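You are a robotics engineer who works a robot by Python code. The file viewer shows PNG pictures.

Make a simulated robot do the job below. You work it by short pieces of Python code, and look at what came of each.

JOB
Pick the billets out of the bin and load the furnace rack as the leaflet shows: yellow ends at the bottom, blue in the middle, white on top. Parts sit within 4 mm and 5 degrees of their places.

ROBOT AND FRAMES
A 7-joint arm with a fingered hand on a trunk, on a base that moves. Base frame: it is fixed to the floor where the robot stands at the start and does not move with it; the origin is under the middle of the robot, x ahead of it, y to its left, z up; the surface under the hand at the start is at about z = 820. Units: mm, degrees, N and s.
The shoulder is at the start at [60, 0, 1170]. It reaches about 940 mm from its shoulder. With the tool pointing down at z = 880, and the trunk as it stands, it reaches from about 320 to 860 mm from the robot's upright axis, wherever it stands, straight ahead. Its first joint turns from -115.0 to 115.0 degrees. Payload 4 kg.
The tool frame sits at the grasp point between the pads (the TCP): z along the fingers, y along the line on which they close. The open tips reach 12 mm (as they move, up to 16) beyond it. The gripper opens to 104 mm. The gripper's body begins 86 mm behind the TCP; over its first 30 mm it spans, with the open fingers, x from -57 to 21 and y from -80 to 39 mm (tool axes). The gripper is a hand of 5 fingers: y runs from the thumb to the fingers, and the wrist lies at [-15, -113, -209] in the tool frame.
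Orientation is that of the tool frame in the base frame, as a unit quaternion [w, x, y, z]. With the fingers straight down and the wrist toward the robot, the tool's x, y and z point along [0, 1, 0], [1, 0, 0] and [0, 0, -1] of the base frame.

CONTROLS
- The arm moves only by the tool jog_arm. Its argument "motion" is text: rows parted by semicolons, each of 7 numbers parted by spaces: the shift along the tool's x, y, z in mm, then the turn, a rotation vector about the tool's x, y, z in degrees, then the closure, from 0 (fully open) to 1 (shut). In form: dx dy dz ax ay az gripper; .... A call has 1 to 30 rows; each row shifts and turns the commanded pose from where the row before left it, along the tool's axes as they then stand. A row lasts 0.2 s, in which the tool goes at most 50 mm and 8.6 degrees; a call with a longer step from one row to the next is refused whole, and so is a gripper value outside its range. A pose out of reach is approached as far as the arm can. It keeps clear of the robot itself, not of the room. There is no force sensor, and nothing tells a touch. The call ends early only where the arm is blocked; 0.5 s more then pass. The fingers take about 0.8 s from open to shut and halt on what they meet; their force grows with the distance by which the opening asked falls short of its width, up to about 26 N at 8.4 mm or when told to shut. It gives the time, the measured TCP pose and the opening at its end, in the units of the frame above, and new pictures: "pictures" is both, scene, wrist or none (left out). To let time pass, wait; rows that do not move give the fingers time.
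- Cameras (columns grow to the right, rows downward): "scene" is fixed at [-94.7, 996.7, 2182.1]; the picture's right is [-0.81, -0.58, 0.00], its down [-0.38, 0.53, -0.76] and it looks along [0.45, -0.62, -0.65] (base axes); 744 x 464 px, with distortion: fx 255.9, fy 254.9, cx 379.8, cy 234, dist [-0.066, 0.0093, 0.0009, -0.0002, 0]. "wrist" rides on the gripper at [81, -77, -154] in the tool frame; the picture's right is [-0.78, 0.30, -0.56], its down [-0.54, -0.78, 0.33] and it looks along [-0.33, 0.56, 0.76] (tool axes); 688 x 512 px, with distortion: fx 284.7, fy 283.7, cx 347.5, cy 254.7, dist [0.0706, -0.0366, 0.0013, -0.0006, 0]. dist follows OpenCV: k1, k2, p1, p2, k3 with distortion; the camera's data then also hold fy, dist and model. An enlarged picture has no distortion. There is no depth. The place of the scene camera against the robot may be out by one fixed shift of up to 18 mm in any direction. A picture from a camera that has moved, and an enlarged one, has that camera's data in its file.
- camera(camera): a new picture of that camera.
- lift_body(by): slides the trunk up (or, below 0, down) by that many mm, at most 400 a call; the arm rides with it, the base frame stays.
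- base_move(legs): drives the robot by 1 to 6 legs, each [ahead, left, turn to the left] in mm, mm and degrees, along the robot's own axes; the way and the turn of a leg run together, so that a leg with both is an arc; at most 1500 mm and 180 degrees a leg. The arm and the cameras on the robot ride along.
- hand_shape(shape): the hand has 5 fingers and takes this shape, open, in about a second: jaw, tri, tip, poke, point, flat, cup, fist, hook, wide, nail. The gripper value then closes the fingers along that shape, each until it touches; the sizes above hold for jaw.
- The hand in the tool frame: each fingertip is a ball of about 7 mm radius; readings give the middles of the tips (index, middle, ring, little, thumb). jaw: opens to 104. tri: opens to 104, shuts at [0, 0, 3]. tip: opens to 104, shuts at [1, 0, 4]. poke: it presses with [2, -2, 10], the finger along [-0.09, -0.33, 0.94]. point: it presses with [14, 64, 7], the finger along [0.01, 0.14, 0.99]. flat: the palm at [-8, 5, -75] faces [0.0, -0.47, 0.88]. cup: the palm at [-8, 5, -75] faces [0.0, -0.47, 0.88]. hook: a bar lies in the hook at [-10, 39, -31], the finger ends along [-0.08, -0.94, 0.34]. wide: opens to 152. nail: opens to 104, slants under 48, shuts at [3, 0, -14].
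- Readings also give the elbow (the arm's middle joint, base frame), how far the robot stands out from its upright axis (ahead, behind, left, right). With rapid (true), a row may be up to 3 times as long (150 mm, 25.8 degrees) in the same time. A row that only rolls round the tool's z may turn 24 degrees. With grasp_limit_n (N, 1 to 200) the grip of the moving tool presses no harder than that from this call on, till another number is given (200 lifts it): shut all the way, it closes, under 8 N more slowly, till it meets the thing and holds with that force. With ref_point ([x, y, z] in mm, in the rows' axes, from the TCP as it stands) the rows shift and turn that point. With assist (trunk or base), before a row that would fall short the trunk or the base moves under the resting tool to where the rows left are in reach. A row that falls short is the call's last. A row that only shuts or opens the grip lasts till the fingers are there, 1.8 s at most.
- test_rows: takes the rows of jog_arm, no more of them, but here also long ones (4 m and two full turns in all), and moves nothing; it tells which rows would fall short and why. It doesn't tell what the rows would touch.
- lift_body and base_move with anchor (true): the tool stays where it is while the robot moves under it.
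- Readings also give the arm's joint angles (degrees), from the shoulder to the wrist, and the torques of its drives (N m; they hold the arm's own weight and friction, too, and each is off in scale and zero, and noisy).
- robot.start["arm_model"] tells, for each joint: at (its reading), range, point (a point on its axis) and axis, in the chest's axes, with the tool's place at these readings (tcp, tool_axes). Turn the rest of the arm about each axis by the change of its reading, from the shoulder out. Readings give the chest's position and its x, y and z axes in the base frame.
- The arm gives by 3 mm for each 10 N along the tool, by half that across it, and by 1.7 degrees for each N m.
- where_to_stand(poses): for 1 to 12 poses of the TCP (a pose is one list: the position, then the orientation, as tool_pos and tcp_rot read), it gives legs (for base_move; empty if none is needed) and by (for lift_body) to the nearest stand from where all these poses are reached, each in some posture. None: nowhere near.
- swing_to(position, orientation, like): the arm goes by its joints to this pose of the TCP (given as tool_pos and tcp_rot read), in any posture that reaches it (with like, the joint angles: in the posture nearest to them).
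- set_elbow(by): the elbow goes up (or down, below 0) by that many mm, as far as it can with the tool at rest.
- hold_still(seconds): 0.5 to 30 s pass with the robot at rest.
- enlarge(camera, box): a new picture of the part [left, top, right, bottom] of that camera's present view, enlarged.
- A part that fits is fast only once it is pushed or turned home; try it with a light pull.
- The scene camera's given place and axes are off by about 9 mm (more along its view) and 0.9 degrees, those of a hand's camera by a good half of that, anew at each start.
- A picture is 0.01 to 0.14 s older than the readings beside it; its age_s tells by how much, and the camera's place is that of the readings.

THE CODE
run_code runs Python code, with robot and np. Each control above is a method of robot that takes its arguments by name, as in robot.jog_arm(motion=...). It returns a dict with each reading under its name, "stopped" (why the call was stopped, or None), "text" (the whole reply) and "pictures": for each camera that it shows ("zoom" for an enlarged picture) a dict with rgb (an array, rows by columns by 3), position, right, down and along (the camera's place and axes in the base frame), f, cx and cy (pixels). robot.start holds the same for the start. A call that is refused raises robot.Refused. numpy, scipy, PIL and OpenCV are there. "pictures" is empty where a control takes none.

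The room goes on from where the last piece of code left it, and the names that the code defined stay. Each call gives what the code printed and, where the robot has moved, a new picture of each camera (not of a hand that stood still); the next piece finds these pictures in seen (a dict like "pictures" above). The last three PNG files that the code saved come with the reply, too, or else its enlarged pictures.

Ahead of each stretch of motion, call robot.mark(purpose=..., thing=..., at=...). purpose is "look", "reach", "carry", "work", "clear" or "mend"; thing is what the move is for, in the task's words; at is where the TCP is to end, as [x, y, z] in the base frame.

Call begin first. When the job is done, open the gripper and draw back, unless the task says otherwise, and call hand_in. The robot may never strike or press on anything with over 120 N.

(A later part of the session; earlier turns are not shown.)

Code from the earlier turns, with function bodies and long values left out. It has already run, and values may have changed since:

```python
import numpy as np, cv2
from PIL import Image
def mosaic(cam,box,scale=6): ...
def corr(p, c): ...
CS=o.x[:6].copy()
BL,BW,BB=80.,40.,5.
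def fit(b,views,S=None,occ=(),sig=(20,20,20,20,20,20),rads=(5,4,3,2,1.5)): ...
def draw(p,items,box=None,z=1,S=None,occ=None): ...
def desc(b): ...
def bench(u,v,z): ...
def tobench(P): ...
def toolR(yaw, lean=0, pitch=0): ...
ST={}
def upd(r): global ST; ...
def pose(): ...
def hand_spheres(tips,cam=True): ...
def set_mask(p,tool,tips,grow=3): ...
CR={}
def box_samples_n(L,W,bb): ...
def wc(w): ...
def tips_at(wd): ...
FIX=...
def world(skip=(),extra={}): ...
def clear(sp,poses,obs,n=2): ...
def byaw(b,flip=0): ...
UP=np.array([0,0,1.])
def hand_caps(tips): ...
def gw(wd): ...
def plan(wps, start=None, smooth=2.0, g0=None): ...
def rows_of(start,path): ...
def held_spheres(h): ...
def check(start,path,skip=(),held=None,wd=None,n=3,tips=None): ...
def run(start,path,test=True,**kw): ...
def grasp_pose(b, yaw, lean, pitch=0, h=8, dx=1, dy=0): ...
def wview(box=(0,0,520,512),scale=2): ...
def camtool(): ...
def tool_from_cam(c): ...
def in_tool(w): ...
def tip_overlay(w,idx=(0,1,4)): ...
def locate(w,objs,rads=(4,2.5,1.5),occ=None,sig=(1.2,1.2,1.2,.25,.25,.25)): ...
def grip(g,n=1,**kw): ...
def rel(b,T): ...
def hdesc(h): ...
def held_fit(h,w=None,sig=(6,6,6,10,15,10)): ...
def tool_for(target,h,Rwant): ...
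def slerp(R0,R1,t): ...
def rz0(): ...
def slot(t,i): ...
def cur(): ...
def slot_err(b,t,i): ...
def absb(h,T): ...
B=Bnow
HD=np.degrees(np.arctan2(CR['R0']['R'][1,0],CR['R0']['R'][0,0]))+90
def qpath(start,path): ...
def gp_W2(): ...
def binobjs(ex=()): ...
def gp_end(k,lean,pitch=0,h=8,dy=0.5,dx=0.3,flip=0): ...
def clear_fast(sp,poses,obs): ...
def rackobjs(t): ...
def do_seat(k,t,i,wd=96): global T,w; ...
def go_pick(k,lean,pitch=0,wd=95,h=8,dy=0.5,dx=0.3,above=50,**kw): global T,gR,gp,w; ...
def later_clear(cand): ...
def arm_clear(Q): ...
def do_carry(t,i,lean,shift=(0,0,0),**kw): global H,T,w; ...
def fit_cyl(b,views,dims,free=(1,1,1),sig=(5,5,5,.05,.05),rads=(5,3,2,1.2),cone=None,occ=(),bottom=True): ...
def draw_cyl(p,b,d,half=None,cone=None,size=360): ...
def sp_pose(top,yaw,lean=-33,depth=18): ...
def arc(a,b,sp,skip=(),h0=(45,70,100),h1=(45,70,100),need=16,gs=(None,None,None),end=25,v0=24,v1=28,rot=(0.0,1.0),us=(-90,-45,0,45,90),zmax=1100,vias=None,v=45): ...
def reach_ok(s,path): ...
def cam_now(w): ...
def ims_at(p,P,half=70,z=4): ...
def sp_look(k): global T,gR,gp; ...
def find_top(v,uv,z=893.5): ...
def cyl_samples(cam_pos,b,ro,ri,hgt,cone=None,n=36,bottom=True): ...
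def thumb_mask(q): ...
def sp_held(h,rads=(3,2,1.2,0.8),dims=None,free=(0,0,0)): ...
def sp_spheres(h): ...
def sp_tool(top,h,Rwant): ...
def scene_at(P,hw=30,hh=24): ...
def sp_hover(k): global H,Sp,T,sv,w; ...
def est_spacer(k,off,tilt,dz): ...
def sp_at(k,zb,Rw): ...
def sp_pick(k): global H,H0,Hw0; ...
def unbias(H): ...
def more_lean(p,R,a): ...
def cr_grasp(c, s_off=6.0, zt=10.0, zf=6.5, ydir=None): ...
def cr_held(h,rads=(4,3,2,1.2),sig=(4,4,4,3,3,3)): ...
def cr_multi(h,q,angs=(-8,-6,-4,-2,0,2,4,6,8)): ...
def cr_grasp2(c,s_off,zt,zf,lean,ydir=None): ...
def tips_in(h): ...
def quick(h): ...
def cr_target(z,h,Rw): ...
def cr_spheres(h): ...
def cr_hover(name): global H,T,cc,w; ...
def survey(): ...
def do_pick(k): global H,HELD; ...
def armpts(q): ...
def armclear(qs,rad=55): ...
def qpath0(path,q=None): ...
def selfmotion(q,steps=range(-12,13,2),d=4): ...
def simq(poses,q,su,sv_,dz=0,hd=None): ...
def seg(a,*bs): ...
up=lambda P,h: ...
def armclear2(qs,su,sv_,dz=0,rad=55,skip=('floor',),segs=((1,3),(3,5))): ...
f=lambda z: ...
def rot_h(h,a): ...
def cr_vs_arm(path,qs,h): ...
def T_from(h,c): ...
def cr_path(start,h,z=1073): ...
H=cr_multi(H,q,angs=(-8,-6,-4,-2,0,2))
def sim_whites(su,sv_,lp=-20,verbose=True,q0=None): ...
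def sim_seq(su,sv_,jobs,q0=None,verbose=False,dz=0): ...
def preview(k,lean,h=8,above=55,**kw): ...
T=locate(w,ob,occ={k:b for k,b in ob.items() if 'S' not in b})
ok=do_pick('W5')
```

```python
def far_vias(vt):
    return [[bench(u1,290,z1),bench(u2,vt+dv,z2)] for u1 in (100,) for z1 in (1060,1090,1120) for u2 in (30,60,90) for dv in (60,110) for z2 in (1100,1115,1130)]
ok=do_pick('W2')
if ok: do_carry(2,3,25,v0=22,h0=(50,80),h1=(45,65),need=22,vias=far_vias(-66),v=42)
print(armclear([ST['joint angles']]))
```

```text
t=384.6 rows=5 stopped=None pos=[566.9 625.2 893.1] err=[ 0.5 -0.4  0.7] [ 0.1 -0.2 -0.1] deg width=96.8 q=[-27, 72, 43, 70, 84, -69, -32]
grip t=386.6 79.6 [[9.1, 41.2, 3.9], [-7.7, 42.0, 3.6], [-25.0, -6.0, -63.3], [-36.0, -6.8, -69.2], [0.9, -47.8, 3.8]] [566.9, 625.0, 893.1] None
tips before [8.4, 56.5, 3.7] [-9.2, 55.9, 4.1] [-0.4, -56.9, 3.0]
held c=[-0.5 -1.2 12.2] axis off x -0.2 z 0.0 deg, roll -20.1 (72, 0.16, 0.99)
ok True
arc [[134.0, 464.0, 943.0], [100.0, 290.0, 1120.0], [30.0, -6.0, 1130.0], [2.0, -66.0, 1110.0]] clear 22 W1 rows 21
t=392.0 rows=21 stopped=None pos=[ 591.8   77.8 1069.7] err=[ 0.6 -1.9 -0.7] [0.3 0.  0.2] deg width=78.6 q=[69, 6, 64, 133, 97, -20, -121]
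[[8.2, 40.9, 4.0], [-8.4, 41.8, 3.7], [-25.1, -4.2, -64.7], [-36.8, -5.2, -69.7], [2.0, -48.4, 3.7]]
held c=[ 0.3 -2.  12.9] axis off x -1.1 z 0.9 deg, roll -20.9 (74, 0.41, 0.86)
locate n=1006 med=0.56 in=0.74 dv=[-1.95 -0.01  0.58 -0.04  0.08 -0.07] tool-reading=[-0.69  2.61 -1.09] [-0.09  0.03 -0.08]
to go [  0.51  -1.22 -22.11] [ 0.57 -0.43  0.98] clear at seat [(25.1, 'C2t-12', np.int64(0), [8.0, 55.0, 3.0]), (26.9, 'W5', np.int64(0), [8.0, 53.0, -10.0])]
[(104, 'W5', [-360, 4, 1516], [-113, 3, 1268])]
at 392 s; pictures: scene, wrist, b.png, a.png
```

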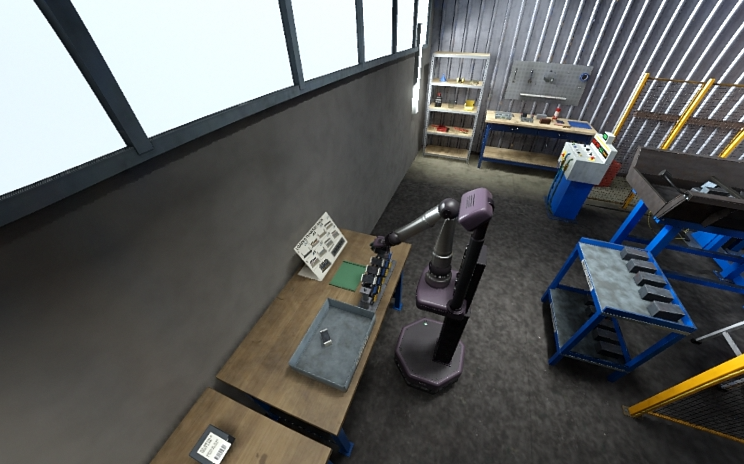

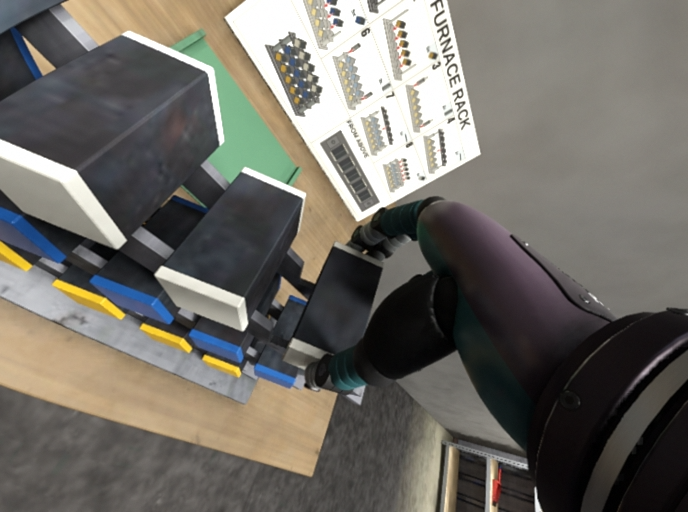

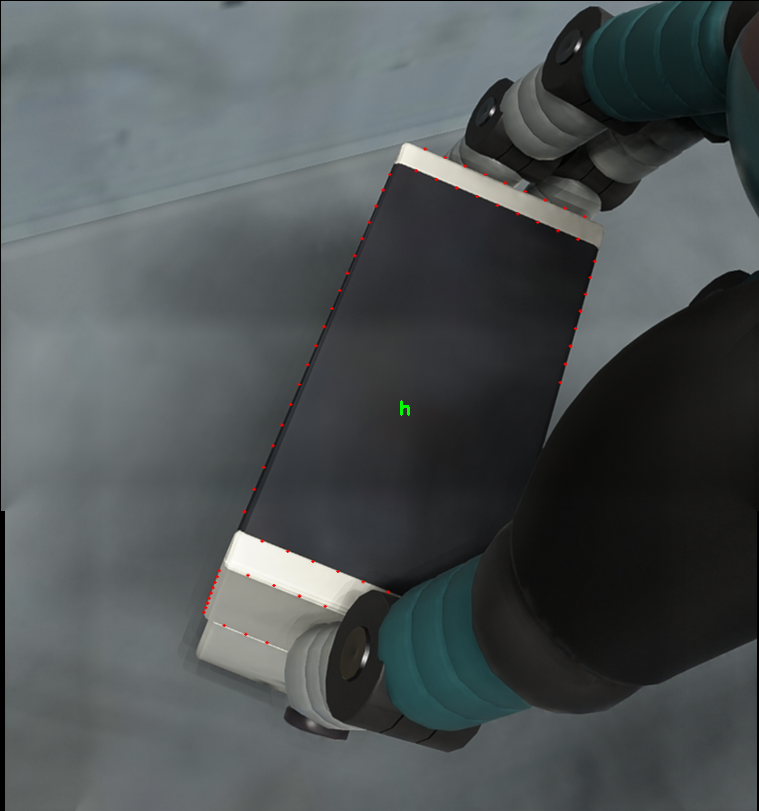

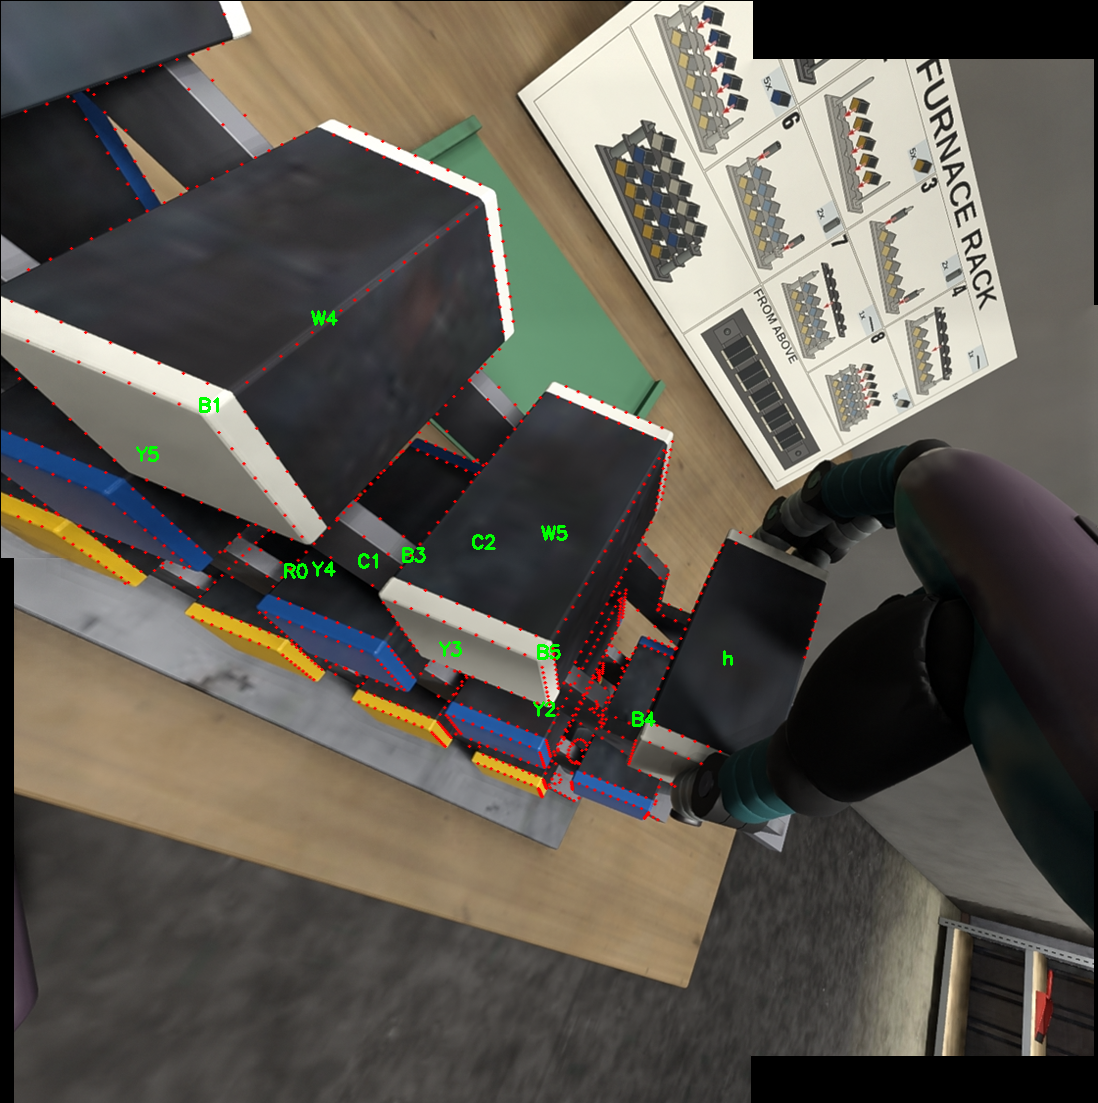

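```python
do_seat('W2',2,3,wd=98)
sv=corr(mosaic('scene',[285,295,390,392]),CS)
b,q=fit(B['W3'],[sv],S=box_samples_n(BL,BW,BB),occ=[FIX[j] for j in('wN','wF','wR','wL')],sig=(3,3,.1,.1,.1,3),rads=(3,2,1.5)); print((b['c']-B['W3']['c']).round(1),byaw(b)-byaw(B['W3']),q)
B['W3']={**B['W3'],'c':b['c'],'R':b['R']}; Image.fromarray(draw(sv,{'W3':B['W3']},z=1.5)).save('b.png')
def back_vias(vt):
    return [[bench(u2,vt+dv,z2),bench(u1,290,z1)] for u1 in (100,) for z1 in (1060,1090,1120) for u2 in (30,60,90) for dv in (60,110) for z2 in (1100,1115,1130)]
preview('W3',-20,8,vias=back_vias(-66),need=22,h0=(55,70),h1=(70,100),v=42)
```

```text
t=393.4 rows=5 stopped=None pos=[ 593.8   79.8 1048.3] err=[1.9 0.4 2.8] [-0.3 -0.2 -0.4] deg width=78.6 q=[65, 12, 61, 134, 80, -24, -107]
grip t=395.8 97.0 [[7.2, 53.1, 5.1], [-6.9, 57.0, 4.3], [-24.8, -7.0, -54.4], [-36.5, -7.7, -62.0], [0.5, -57.2, 2.2]] [592.2, 78.7, 1045.8] None
locate n=845 med=0.55 in=0.78 dv=[-3.08 -0.19 -1.33 -0.02  0.06 -0.09] tool-reading=[-0.57  1.47 -1.76] [-0.05 -0.07  0.02]
held c=[-1.6 -1.2 10.4] axis off x -0.7 z 0.6 deg, roll -22.1 (71, 0.31, 0.9)
SEATED W2 off (u,v,z)=[0.7 0.1 0.6] turn=[-1.6 -0.1  0.1]
[-0.2 -0.2  0. ] -0.19268943921324677 (110, 0.39, 0.87)
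arc [[2.0, -65.0, 1099.0], [30.0, -6.0, 1115.0], [100.0, 290.0, 1090.0], [134.0, 463.0, 922.0]] clear 25 W2 rows 20
True [-28.  78.  43.  66.  81. -68. -31.   0.] step 22.0 margin 17.0 (83, 'W5', [-343, -27, 1510], [-114, 5, 1247])
at 396 s; pictures: scene, wrist, a.png, b.png
```

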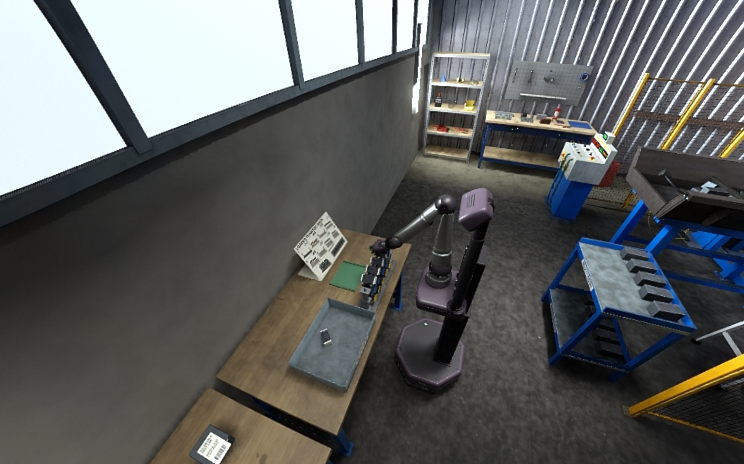

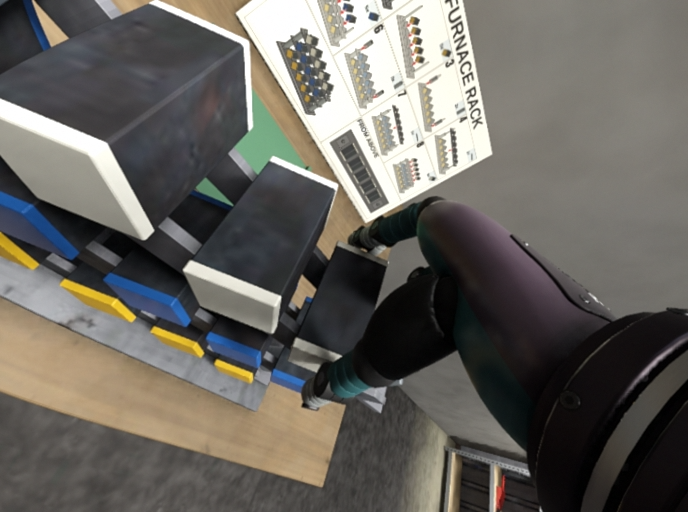

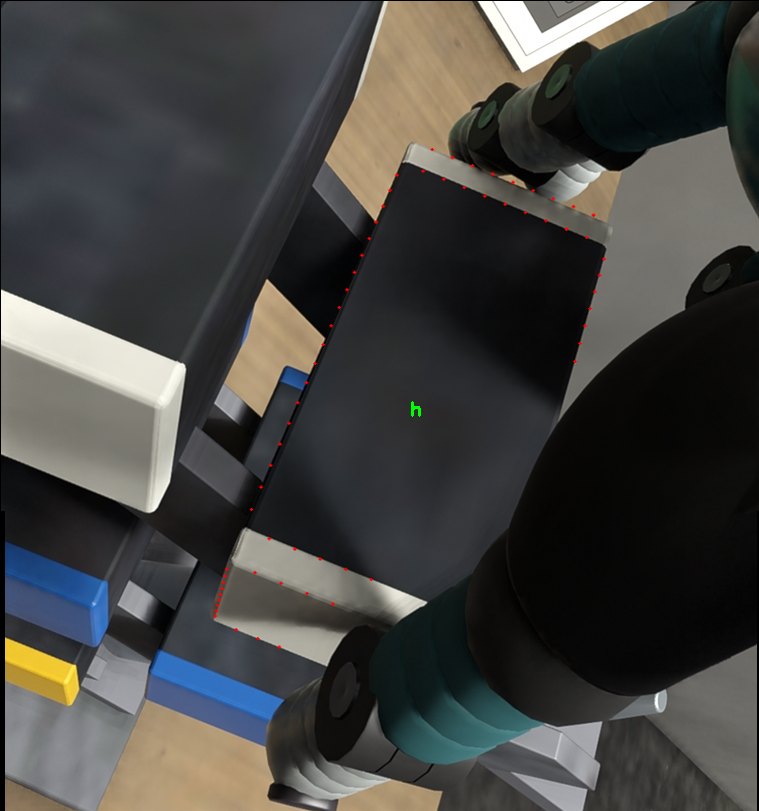

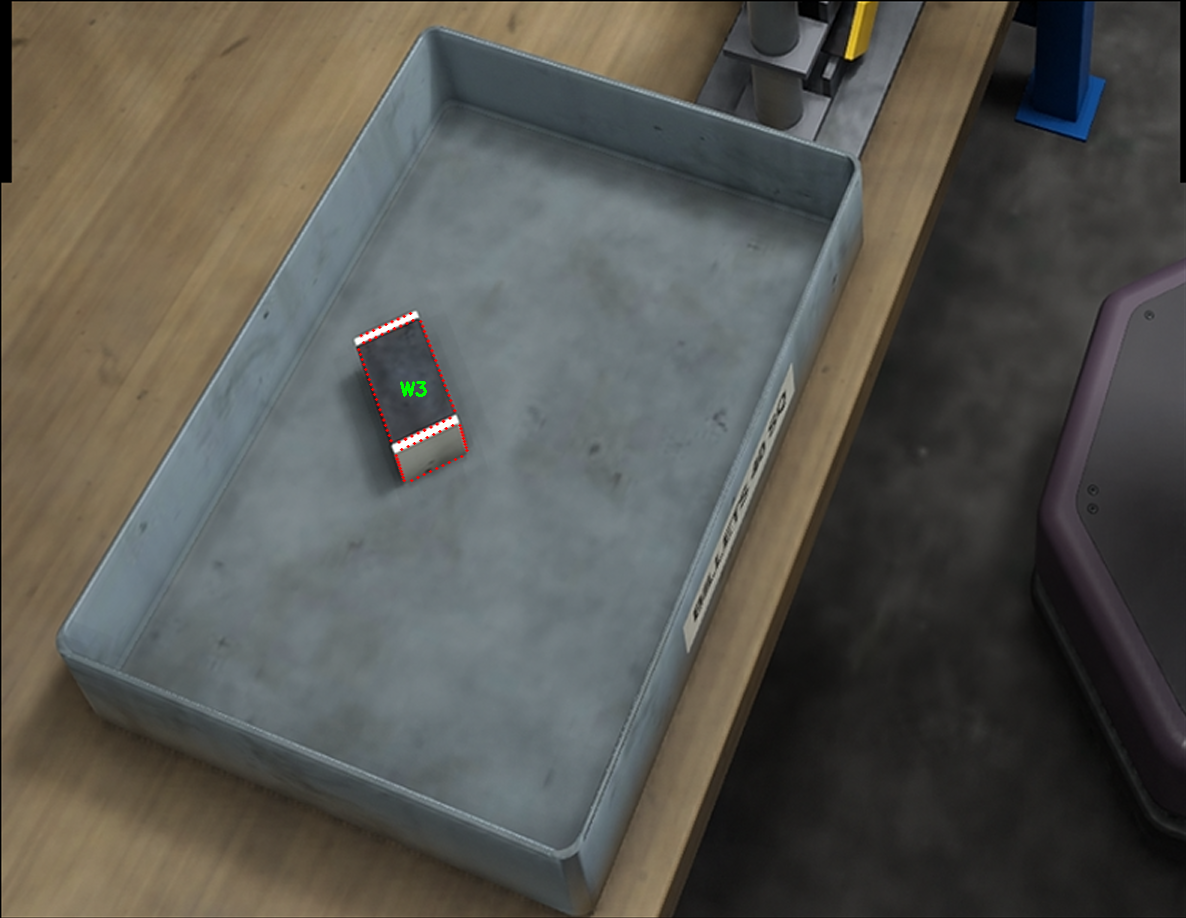

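```python
go_pick('W3',-20,h=8,above=55,vias=back_vias(-66),need=24,h0=(55,70),h1=(70,100),v=40)
print(armclear([ST['joint angles']]))
```

```text
arc [[2.0, -65.0, 1099.0], [30.0, -6.0, 1130.0], [100.0, 290.0, 1090.0], [134.0, 463.0, 922.0]] clear 26 W2 rows 21
[(3.6, 'W2', 0, [-0.0, -53.0, -13.0]), (25.5, 'C2t-12', 0, [8.0, 55.0, 3.0]), (27.0, 'W5', 0, [8.0, 53.0, -10.0])]
t=401.0 rows=21 stopped=None pos=[566.1 623.6 911.6] err=[ 0.1 -0.4  4.9] [0.1 0.  0.3] deg width=93.3 q=[-27, 69, 43, 71, 86, -69, -33]
locate n=79 med=0.28 in=0.95 dv=[ 0.23 -0.12 -0.15 -0.02 -0.    0.05] tool-reading=[-1.14 -0.98 -0.63] [ 0.02 -0.06 -0.05]
W3 refit moved [ 0. -0. -0.] (79, 0.31, 0.95)
clear [(3.1, 'W3', np.int64(0), [-0.0, -51.0, -18.0]), (36.0, 'wF', np.int64(0), [8.0, 55.0, 3.0]), (98.0, 'wN', np.int64(0), [-15.0, -82.0, -167.0]), (114.9, 'wR', np.int64(0), [-44.0, 30.0, -76.0])]
[(128, 'wN', [-81, 186, 1290], [-11, 474, 1105])]
at 401 s; pictures: scene, wrist, b.png
```

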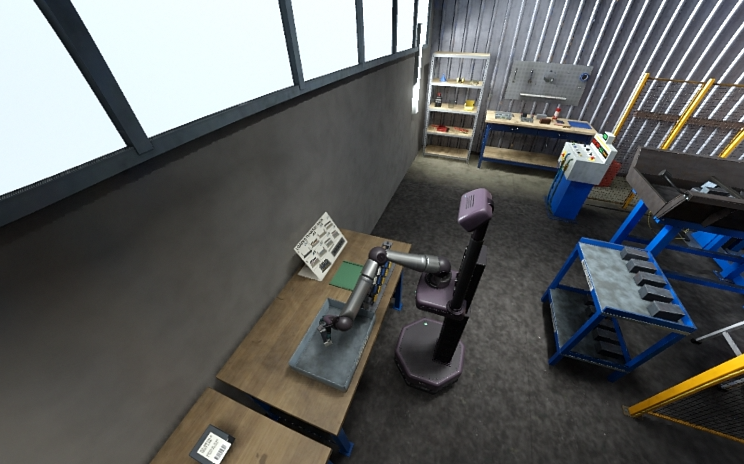

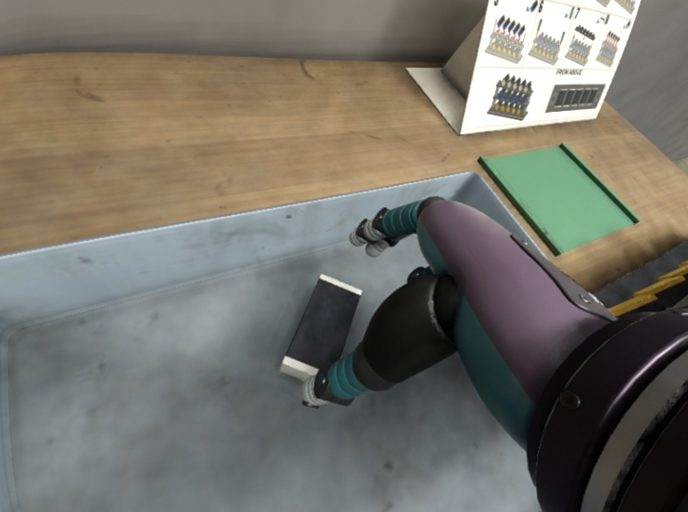

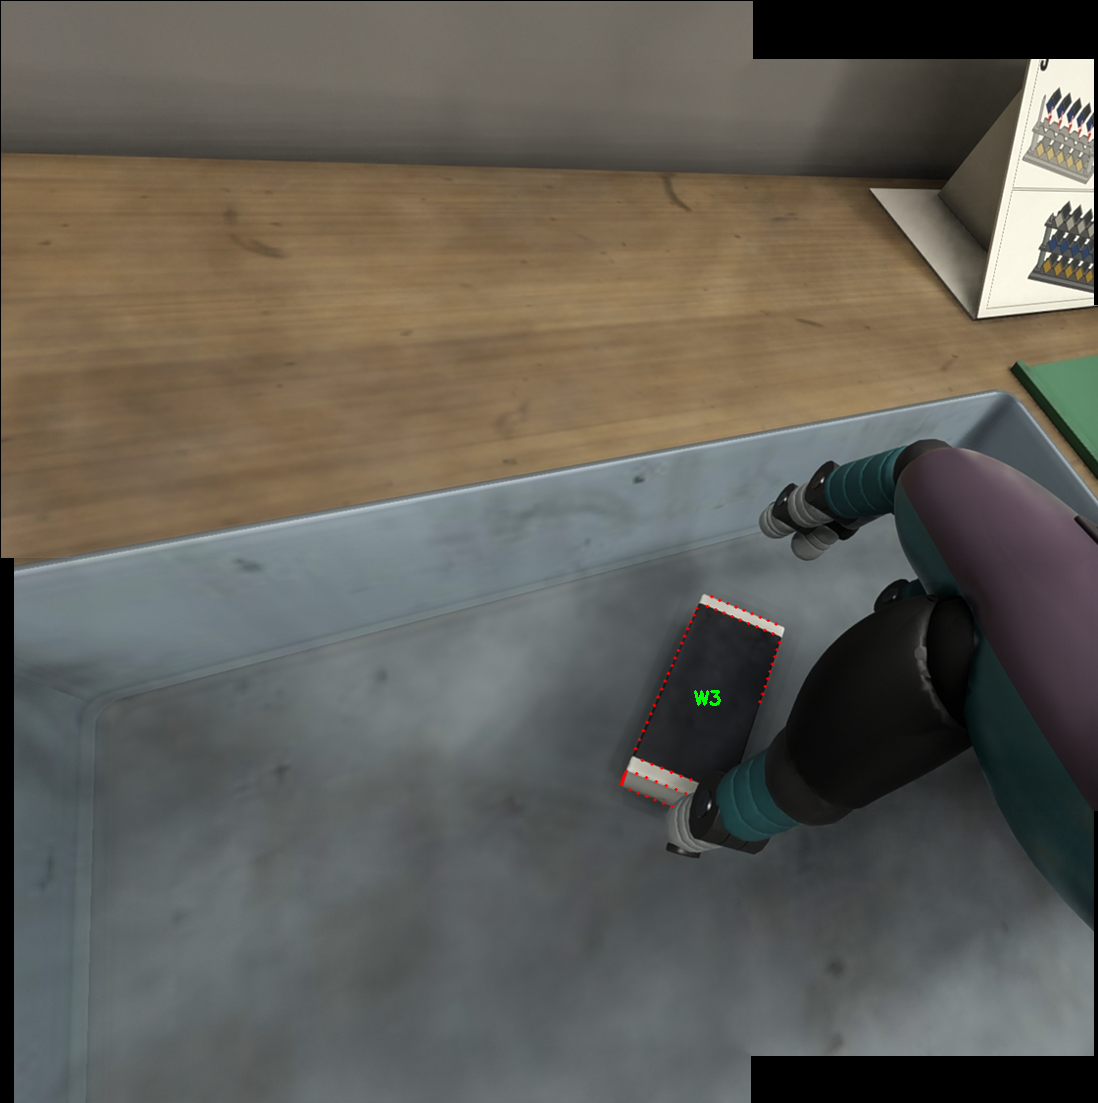

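```python
ok=do_pick('W3')
pp,pR=tool_for(slot(2,4),H,toolR(HD,25))
for name,vs in (('a',far_vias(-138)),('b',[[bench(125,290,z1),bench(120,-10,z2),bench(55,-115,z3)] for z1 in (1040,1070,1100) for z2 in (1085,1100,1115) for z3 in (1105,1120)])):
    s,path=arc(cur(),(pp,pR),np.vstack([hand_spheres(tips_at(80)),held_spheres(H)]),v0=22,h0=(80,110),h1=(45,65),need=22,vias=vs,v=42)
    qs=qpath0(path+[(pp,pR,0)]); print(reach_ok(s,path),qs[-1].round(0),'step',np.abs(np.diff(qs,axis=0)).max().round(),'min q2',qs[:,1].min().round(),'min |q6|',np.abs(qs[:,5]).min().round(),min(armclear(qs)))
```

```text
t=402.7 rows=6 stopped=None pos=[566.2 624.1 852. ] err=[0.2 0.1 0.3] [ 0.   0.1 -0.2] deg width=93.3 q=[-28, 76, 41, 68, 83, -67, -30]
grip t=404.7 75.8 [[7.3, 41.7, 4.4], [-7.5, 42.5, 4.3], [-24.4, -6.6, -61.6], [-35.8, -6.4, -67.5], [-0.4, -46.0, 2.1]] [566.0, 624.3, 851.7] None
tips before [7.8, 55.2, 4.2] [-7.7, 56.2, 4.1] [-0.1, -56.0, 2.5]
held c=[-0.1 -0.7 11.2] axis off x 0.1 z -0.2 deg, roll -20.1 (73, 0.19, 1.0)
ok True
arc [[134.0, 463.0, 932.0], [100.0, 290.0, 1120.0], [30.0, -78.0, 1130.0], [1.0, -138.0, 1110.0]] clear 23 W1 rows 24
True [  65.   14.   47.  131.   72.  -15. -109.    0.] step 23.0 min q2 -1.0 min |q6| 11.0 (77, 'W2', [-338, -37, 1507], [-112, -64, 1241])
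arc [[134.0, 463.0, 962.0], [125.0, 290.0, 1100.0], [120.0, -10.0, 1115.0], [55.0, -115.0, 1120.0], [1.0, -138.0, 1110.0]] clear 17 W2 rows 26
True [  72.   16.   55.  131.   73.  -18. -111.    0.] step 20.0 min q2 7.0 min |q6| 13.0 (77, 'W2', [-343, -52, 1504], [-112, -64, 1241])
at 405 s; pictures: scene, wrist, b.png
```

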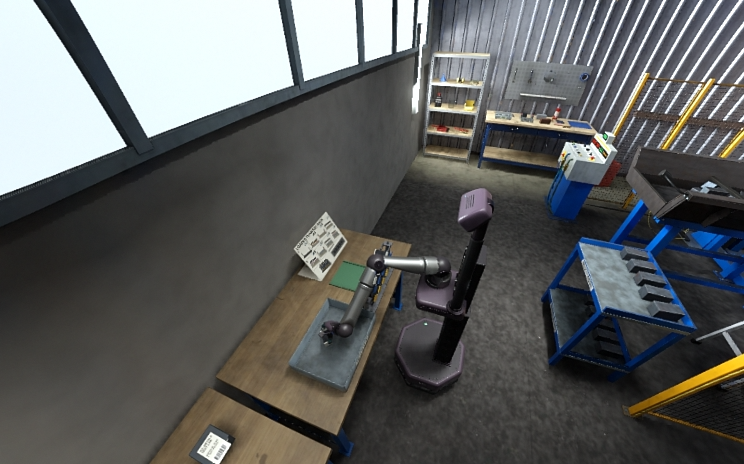

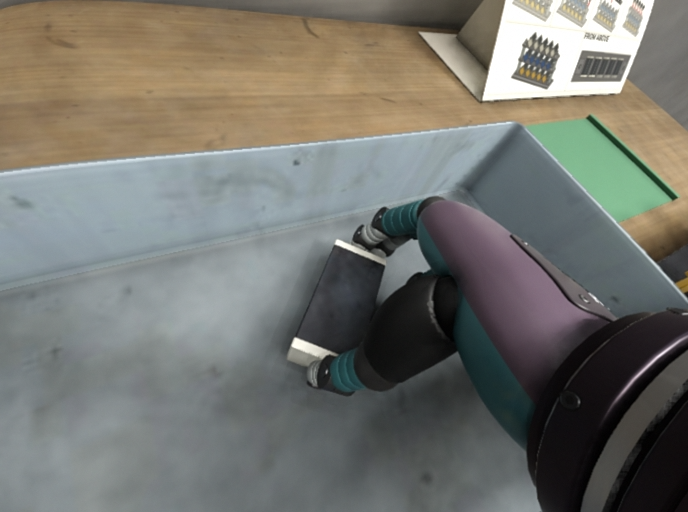

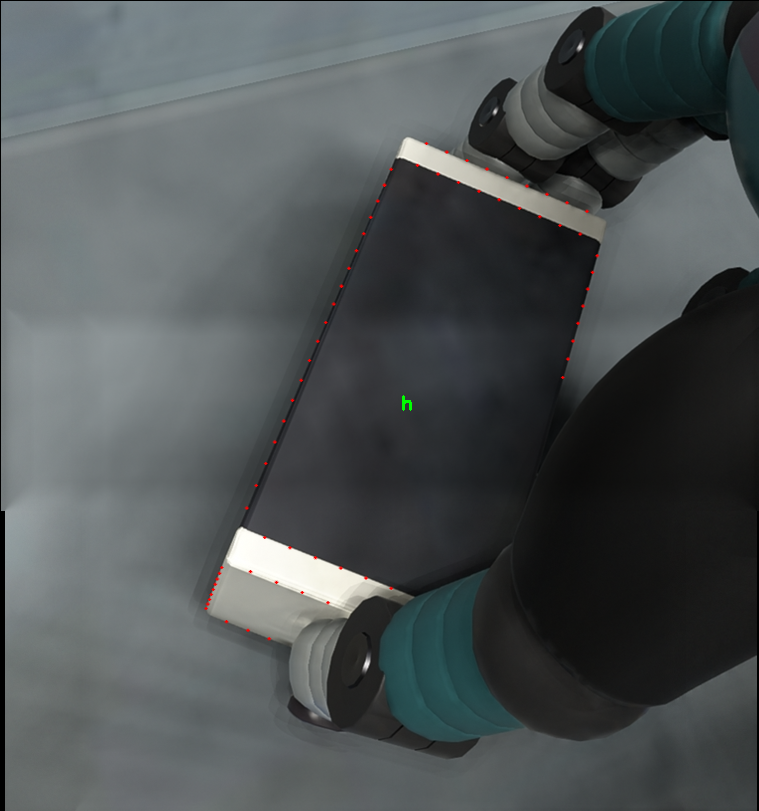

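```python
vs=[[bench(140,290,z1),bench(145,-40,z2),bench(80,-138,z3)] for z1 in (1040,1070) for z2 in (1085,1100) for z3 in (1105,1118)]
kw=dict(v0=22,h0=(80,110),h1=(50,62),need=21,vias=vs,v=42,rot=(0.0,0.9))
s,path=arc(cur(),(pp,pR),np.vstack([hand_spheres(tips_at(80)),held_spheres(H)]),**kw)
qs=qpath0(path+[(pp,pR,0)]); print(reach_ok(s,path),qs[-1].round(0),'step',np.abs(np.diff(qs,axis=0)).max().round(),'min q2',qs[:,1].min().round(),'min |q6|',np.abs(qs[:,5]).min().round(),min(armclear(qs)))
cl=check(s,path[3:-3],wd=80,held=held_spheres(H),n=2); print(cl)
if len(path)<=30 and qs[:,1].min()>7 and cl[0][0]>16: do_carry(2,4,25,**kw)
```

```text
arc [[134.0, 463.0, 932.0], [140.0, 290.0, 1040.0], [145.0, -40.0, 1100.0], [80.0, -138.0, 1105.0], [1.0, -138.0, 1095.0]] clear 26 C2t-10 rows 25
True [  69.   15.   51.  131.   73.  -17. -110.    0.] step 21.0 min q2 8.0 min |q6| 12.0 (77, 'W2', [-340, -45, 1505], [-112, -64, 1241])
[(30.6, 'floor', 0, [10.0, -38.0, 33.0]), (33.6, 'W2', 16, [10.0, -38.0, 33.0])]
arc [[134.0, 463.0, 932.0], [140.0, 290.0, 1040.0], [145.0, -40.0, 1100.0], [80.0, -138.0, 1105.0], [1.0, -138.0, 1095.0]] clear 26 C2t-10 rows 25
t=411.0 rows=25 stopped=None pos=[ 612.8    8.3 1070. ] err=[ 0.9 -1.7  0.3] [ 0.1  0.2 -0.1] deg width=75.5 q=[75, 10, 57, 129, 96, -13, -132]
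[[8.7, 42.7, 4.0], [-7.5, 42.5, 4.3], [-25.1, -4.4, -66.8], [-36.4, -4.8, -70.8], [0.7, -46.9, 3.3]]
held c=[ 0.5 -0.3 13. ] axis off x -0.1 z -0.8 deg, roll -19.1 (75, 0.38, 0.93)
locate n=863 med=0.52 in=0.76 dv=[-1.19  0.83 -0.18  0.05  0.   -0.14] tool-reading=[-0.85  1.93 -2.25] [-0.06  0.14  0.01]
to go [ -0.36   0.22 -21.24] [-1.09  0.32 -0.06] clear at seat [(23.9, 'C2t-11', np.int64(0), [8.0, 55.0, 3.0]), (26.1, 'W2', np.int64(0), [8.0, 52.0, -14.0])]
at 411 s; pictures: scene, wrist, a.png
```

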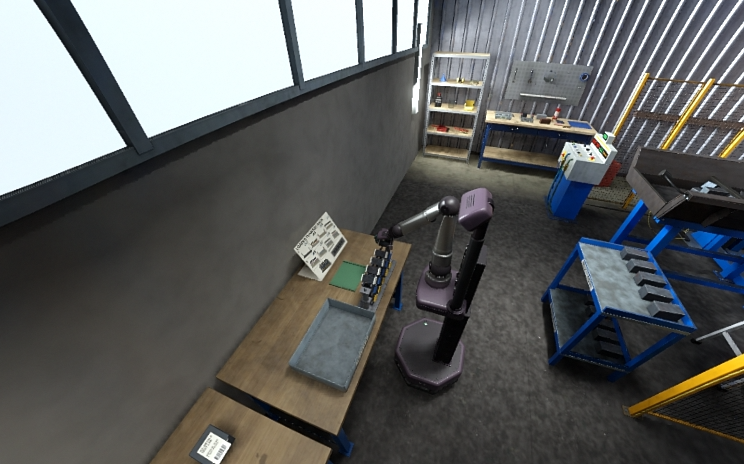

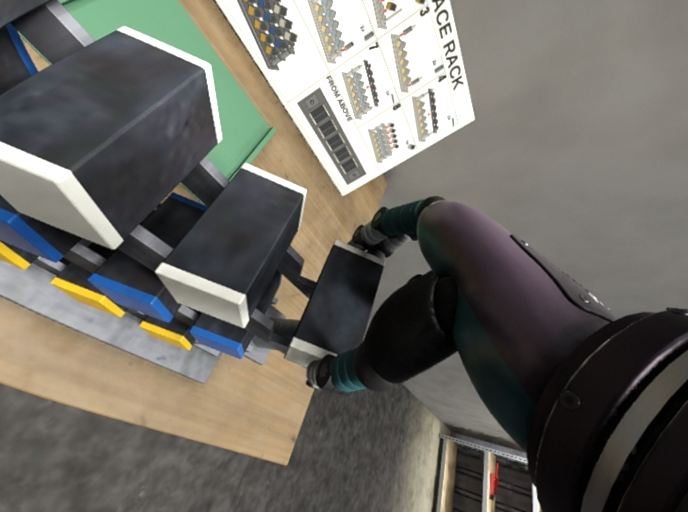

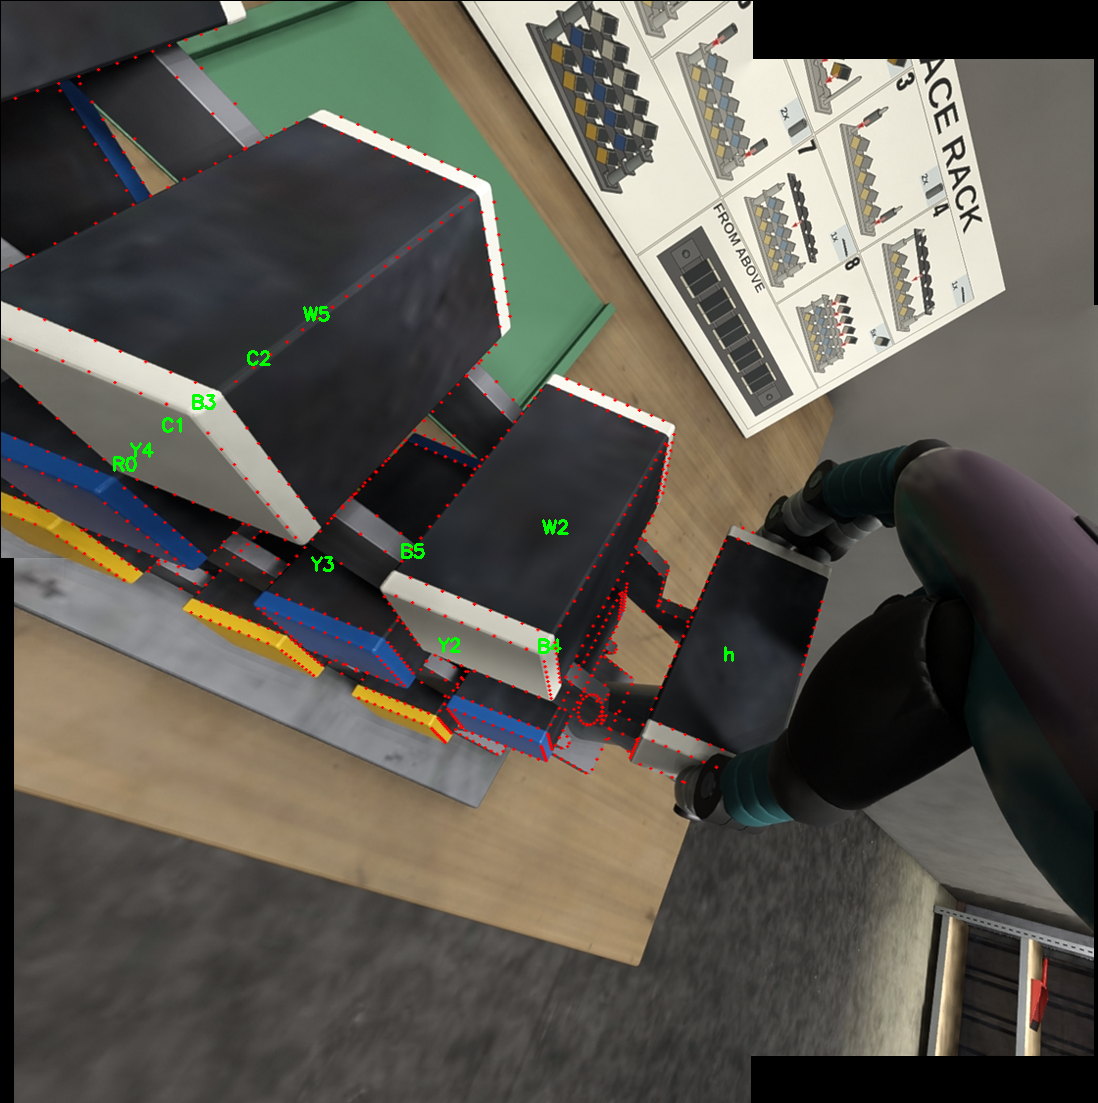

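```python
do_seat('W3',2,4,wd=99)
fin=(bench(-30,-270,1150),toolR(HD,-12))
s,path=plan([(T[0]+UP*55,T[1],gw(102),26),(*fin,0.0,40)],start=T)
qs=qpath0(path); print(len(path),reach_ok(s,path),qs.round(0)[::2],check(s,path,wd=98,n=3),clear(hand_spheres(tips_at(102)),[fin],world(),1))
```

```text
t=412.1 rows=4 stopped=None pos=[ 613.4    9.9 1048. ] err=[ 1.9 -0.4  2.5] [ 0.1 -0.4  0. ] deg width=75.5 q=[72, 15, 55, 131, 75, -19, -113]
grip t=414.7 98.6 [[8.0, 52.7, 4.6], [-8.2, 58.8, 4.8], [-24.4, -6.7, -55.1], [-36.8, -7.9, -61.8], [0.6, -58.4, 2.1]] [611.6, 8.6, 1045.8] None
locate n=731 med=0.55 in=0.72 dv=[-1.96 -1.18 -0.11 -0.   -0.04 -0.02] tool-reading=[-0.18  2.77 -1.8 ] [-0.09  0.06  0.09]
held c=[-0.8 -0.5 10.7] axis off x -0.2 z -0.8 deg, roll -19.5 (71, 0.22, 0.99)
SEATED W3 off (u,v,z)=[0.1 0.8 0.2] turn=[-0.5 -0.3 -0.1]
would fall short: row 8 (row 8: joint 7 at its end (1 is at the shoulder); short by 18.0 mm and 4.0 degrees; another posture of the arm reaches the last pose; with assist the robot looks for a place from which the rows are in reach)
fingertips at the last pose, as now bent (base frame): [[668.0, -104.0, 1149.0], [678.0, -117.0, 1147.0], [624.0, -164.0, 1201.0], [626.0, -176.0, 1205.0], [564.0, -144.0, 1150.0]]
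9 False [[  71.   14.   55.  131.   79.  -18. -116.    0.]
 [  83.    5.   63.  128.  127.  -12. -162.    0.]
 [ 112.   39.   96.  118.  122.  -36. -172.    1.]
 [ 107.   76.  111.  104.  112.  -69. -172.    8.]
 [ 100.   91.  123.   96.  105.  -86. -172.    8.]] [(5.2, 'W3', 0, [-0.0, -54.0, -13.0]), (25.2, 'C2t-11', 0, [8.0, 56.0, 3.0]), (26.4, 'W2', 0, [8.0, 53.0, -10.0])] [(125.0, 'postR', np.int64(0), [8.0, 58.0, 3.0])]
at 415 s; pictures: scene, wrist, a.png
```

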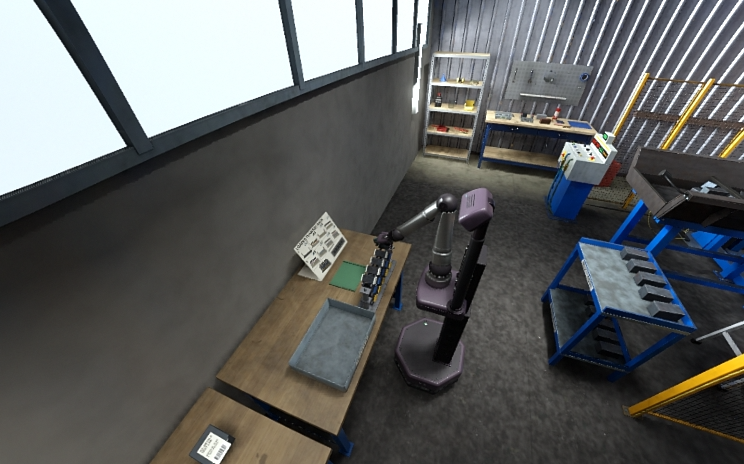

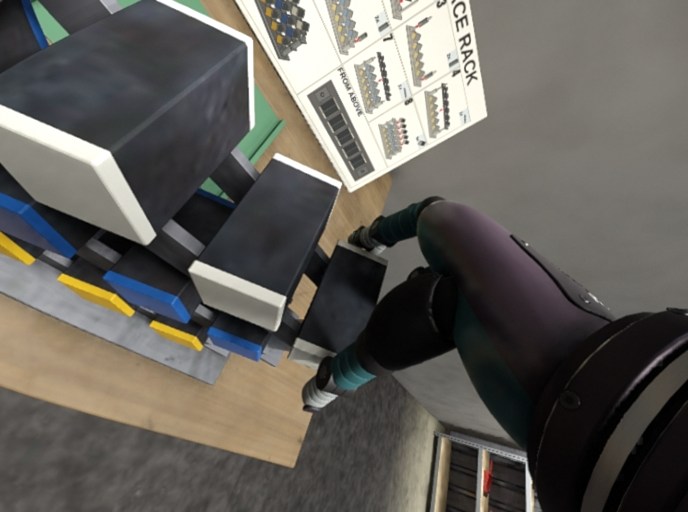

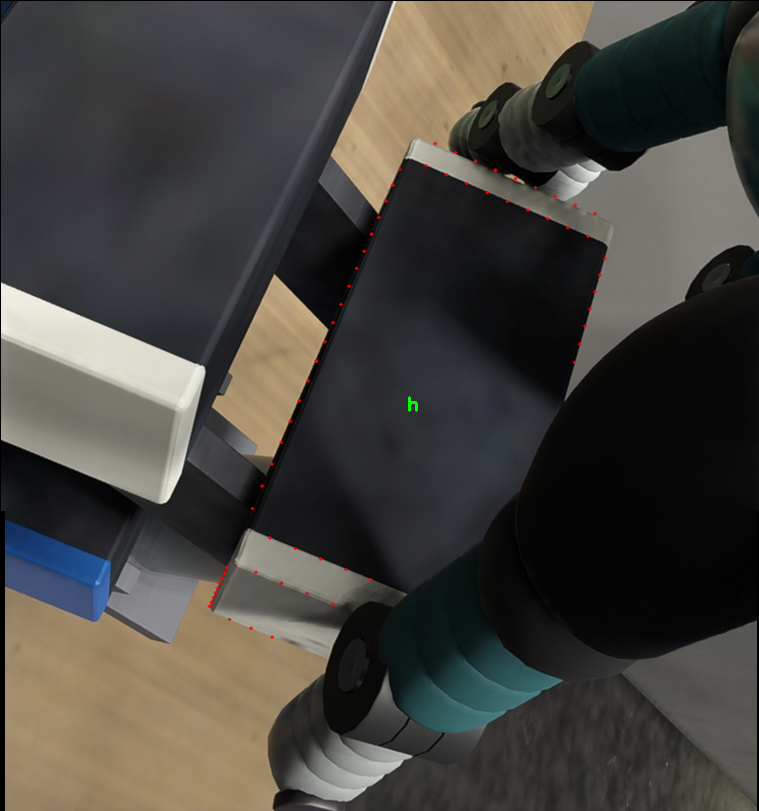

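```python
for pos,y,l in (((-20,-260,1150),-30,-5),((0,-280,1150),-35,0),((-30,-270,1140),-40,-10),((-60,-290,1140),-45,-10)):
    fin=(bench(*pos),toolR(HD+y,l))
    s,path=plan([(T[0]+UP*48,T[1],gw(102),22),(*fin,0.0,38,6.5)],start=T)
    qs=qpath0(path); print(pos,y,l,len(path),reach_ok(s,path),qs[-1].round(0),'step',np.abs(np.diff(qs,axis=0)).max().round(),'q7',qs[:,6].min().round(),check(s,path[2:],wd=98,n=1),clear(hand_spheres(tips_at(102)),[fin],world(),1)[0][:2])
```

```text
(-20, -260, 1150) -30 -5 11 True [ 112.   25.   81.  109.  153.  -32. -172.   17.] step 23.0 q7 -172.0 [(9.5, 'W3', 0, [-0.0, -56.0, 2.0])] (119.0, 'W3')
(0, -280, 1150) -35 0 11 True [  97.   19.   63.  105.  152.  -30. -166.    0.] step 21.0 q7 -170.0 [(9.2, 'W3', 0, [-0.0, -56.0, 2.0])] (124.4, 'postR')
(-30, -270, 1140) -40 -10 13 True [ 112.   20.   73.  111.  164.  -26. -172.    8.] step 19.0 q7 -172.0 [(9.4, 'W3', 0, [-0.0, -56.0, 2.0])] (114.3, 'W3')
(-60, -290, 1140) -45 -10 13 True [ 112.   76.  113.  113.   91.  -74. -127.   23.] step 215.0 q7 -172.0 [(9.4, 'W3', 0, [8.0, 56.0, 3.0])] (134.8, 'W3')
at 415 s; pictures: scene, wrist
```

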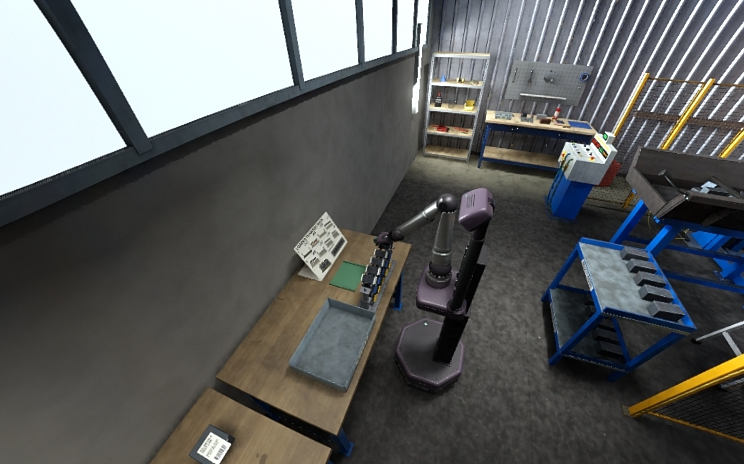

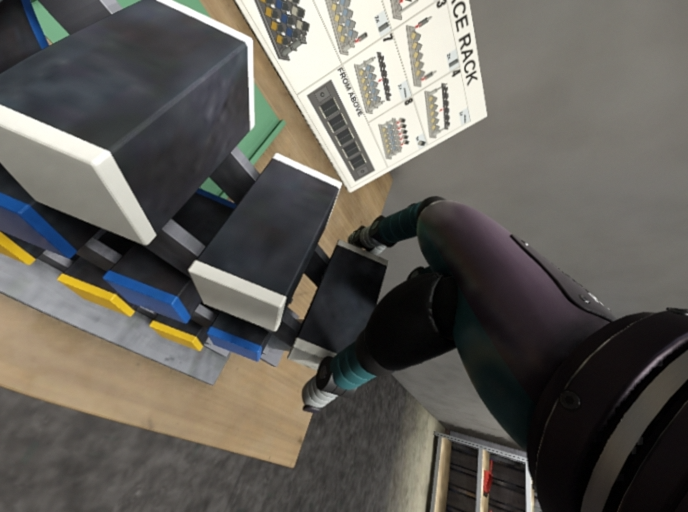

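```python
robot.mark(purpose='clear',thing='furnace rack',at=(T[0]+UP*190).tolist())
r=grip(0.0,1)
r=upd(robot.lift_body(by=190)); print(r['stopped'],r['tool_pos'],r['width'],r['time_s'])
sv=corr(mosaic('scene',[345,228,415,318]),CS); set_mask(sv,pose(),ST['fingertips'],grow=6)
ob=rackobjs(2); occ={k:b for k,b in ob.items() if 'S' not in b}
w=wview((0,0,688,512)); T=locate(w,ob,occ=occ); v=wc(w)
seat={'Y1':(0,0),'Y5':(0,1),'Y4':(0,2),'Y3':(0,3),'Y2':(0,4),'B2':(1,0),'B1':(1,1),'B3':(1,2),'B5':(1,3),'B4':(1,4),'W1':(2,0),'W4':(2,1),'W5':(2,2),'W2':(2,3),'W3':(2,4)}
for k,(t,i) in seat.items():
    b,q=fit(B[k],[sv,v],S=box_samples_n(BL,BW,BB),occ=[x for j,x in occ.items() if j!=k],sig=(3,1,1,1.5,1.5,1.5),rads=(3,2,1.2)); print(k,slot_err(b,t,i),q)
for k in CR:
    b,q=fit(CR[k],[sv,v],S=CR['R0']['S'],occ=list(occ.values()),sig=(2,2,2,1,1,1),rads=(3,2,1.2)); print(k,tobench(b['c']).round(1),desc(b),q)
Image.fromarray(draw(sv,ob,z=1.5)).save('a.png')
Image.fromarray(robot.enlarge(camera='scene',box=[290,200,440,330])['pictures']['zoom']['rgb']).save('b.png')
Image.fromarray(robot.enlarge(camera='scene',box=[350,235,410,315])['pictures']['zoom']['rgb']).save('c.png')
```

```text
grip t=415.5 101.0 [[7.1, 55.5, 3.3], [-8.2, 58.8, 4.8], [-24.4, -6.7, -55.1], [-36.8, -7.9, -61.8], [0.0, -60.1, 1.8]] [611.5, 8.6, 1045.9] None
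None [612.5, 9.6, 1236.9] 101.0 418.5
locate n=778 med=0.53 in=0.81 dv=[-3.18  0.3   0.43  0.07 -0.09 -0.09] tool-reading=[-0.85  1.79 -3.17] [-0.05  0.06  0.03]
Y1 off (u,v,z)=[ 0.3 -0.8  0.7] turn=[-0.4 -1.  -0.5] (108, 0.4, 0.86)
Y5 off (u,v,z)=[-0.5 -0.1  0.9] turn=[ 0.1 -0.8  0. ] (93, 0.32, 0.84)
Y4 off (u,v,z)=[-0.7 -0.1  0.4] turn=[ 0.4 -0.3  0.2] (122, 0.29, 0.9)
Y3 off (u,v,z)=[-0.4  0.2  0.8] turn=[-0.3 -0.4 -0.1] (97, 0.3, 0.9)
Y2 off (u,v,z)=[-0.1 -0.5  0.7] turn=[-1.1 -0.2 -0.3] (98, 0.31, 0.86)
B2 off (u,v,z)=[ 0.8 -0.7  0.4] turn=[ 0.1  0.1 -0. ] (137, 0.27, 0.84)
B1 off (u,v,z)=[ 0.3 -0.3  0.7] turn=[-0.6  0.1  0. ] (124, 0.18, 0.89)
B3 off (u,v,z)=[-0.2 -0.4  0.6] turn=[-0.5 -0.2 -0.1] (75, 0.27, 0.88)
B5 off (u,v,z)=[-0.2 -0.2  0.4] turn=[-0.7 -0.3 -0.2] (119, 0.26, 0.88)
B4 off (u,v,z)=[ 1.1 -0.3  0.6] turn=[ 0.8 -0.2  0.3] (119, 0.27, 0.9)
W1 off (u,v,z)=[-1.1 -0.9  0.8] turn=[ 0.5  0.1 -0.1] (160, 0.26, 0.91)
W4 off (u,v,z)=[-0.3  0.1  1.9] turn=[ 1.   0.1 -0.1] (135, 0.25, 0.9)
W5 off (u,v,z)=[-0.5 -0.   0. ] turn=[ 1.  -0.1  0. ] (229, 0.34, 0.91)
W2 off (u,v,z)=[0.4 0.2 1.1] turn=[ 0.6  0.5 -0.1] (256, 0.34, 0.88)
W3 off (u,v,z)=[-0.4  0.7  1.6] turn=[ 0.4  0.6 -0. ] (250, 0.34, 0.91)
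R0 [ -0.   -0.  828.5] c=[570.8 142.1 828.5] yaw=-73.2 pitch=-0.1 roll=0.2 (126, 0.27, 0.89)
C1 [ -0.4   0.8 913.1] c=[570.2 142.8 913.1] yaw=-73.0 pitch=-0.0 roll=-0.2 (141, 0.28, 0.87)
C2 [ -0.3   1.2 998.1] c=[570.2 143.3 998.1] yaw=106.9 pitch=0.1 roll=0.3 (252, 0.33, 0.94)
at 418 s; pictures: scene, wrist, a.png, b.png, c.png
```

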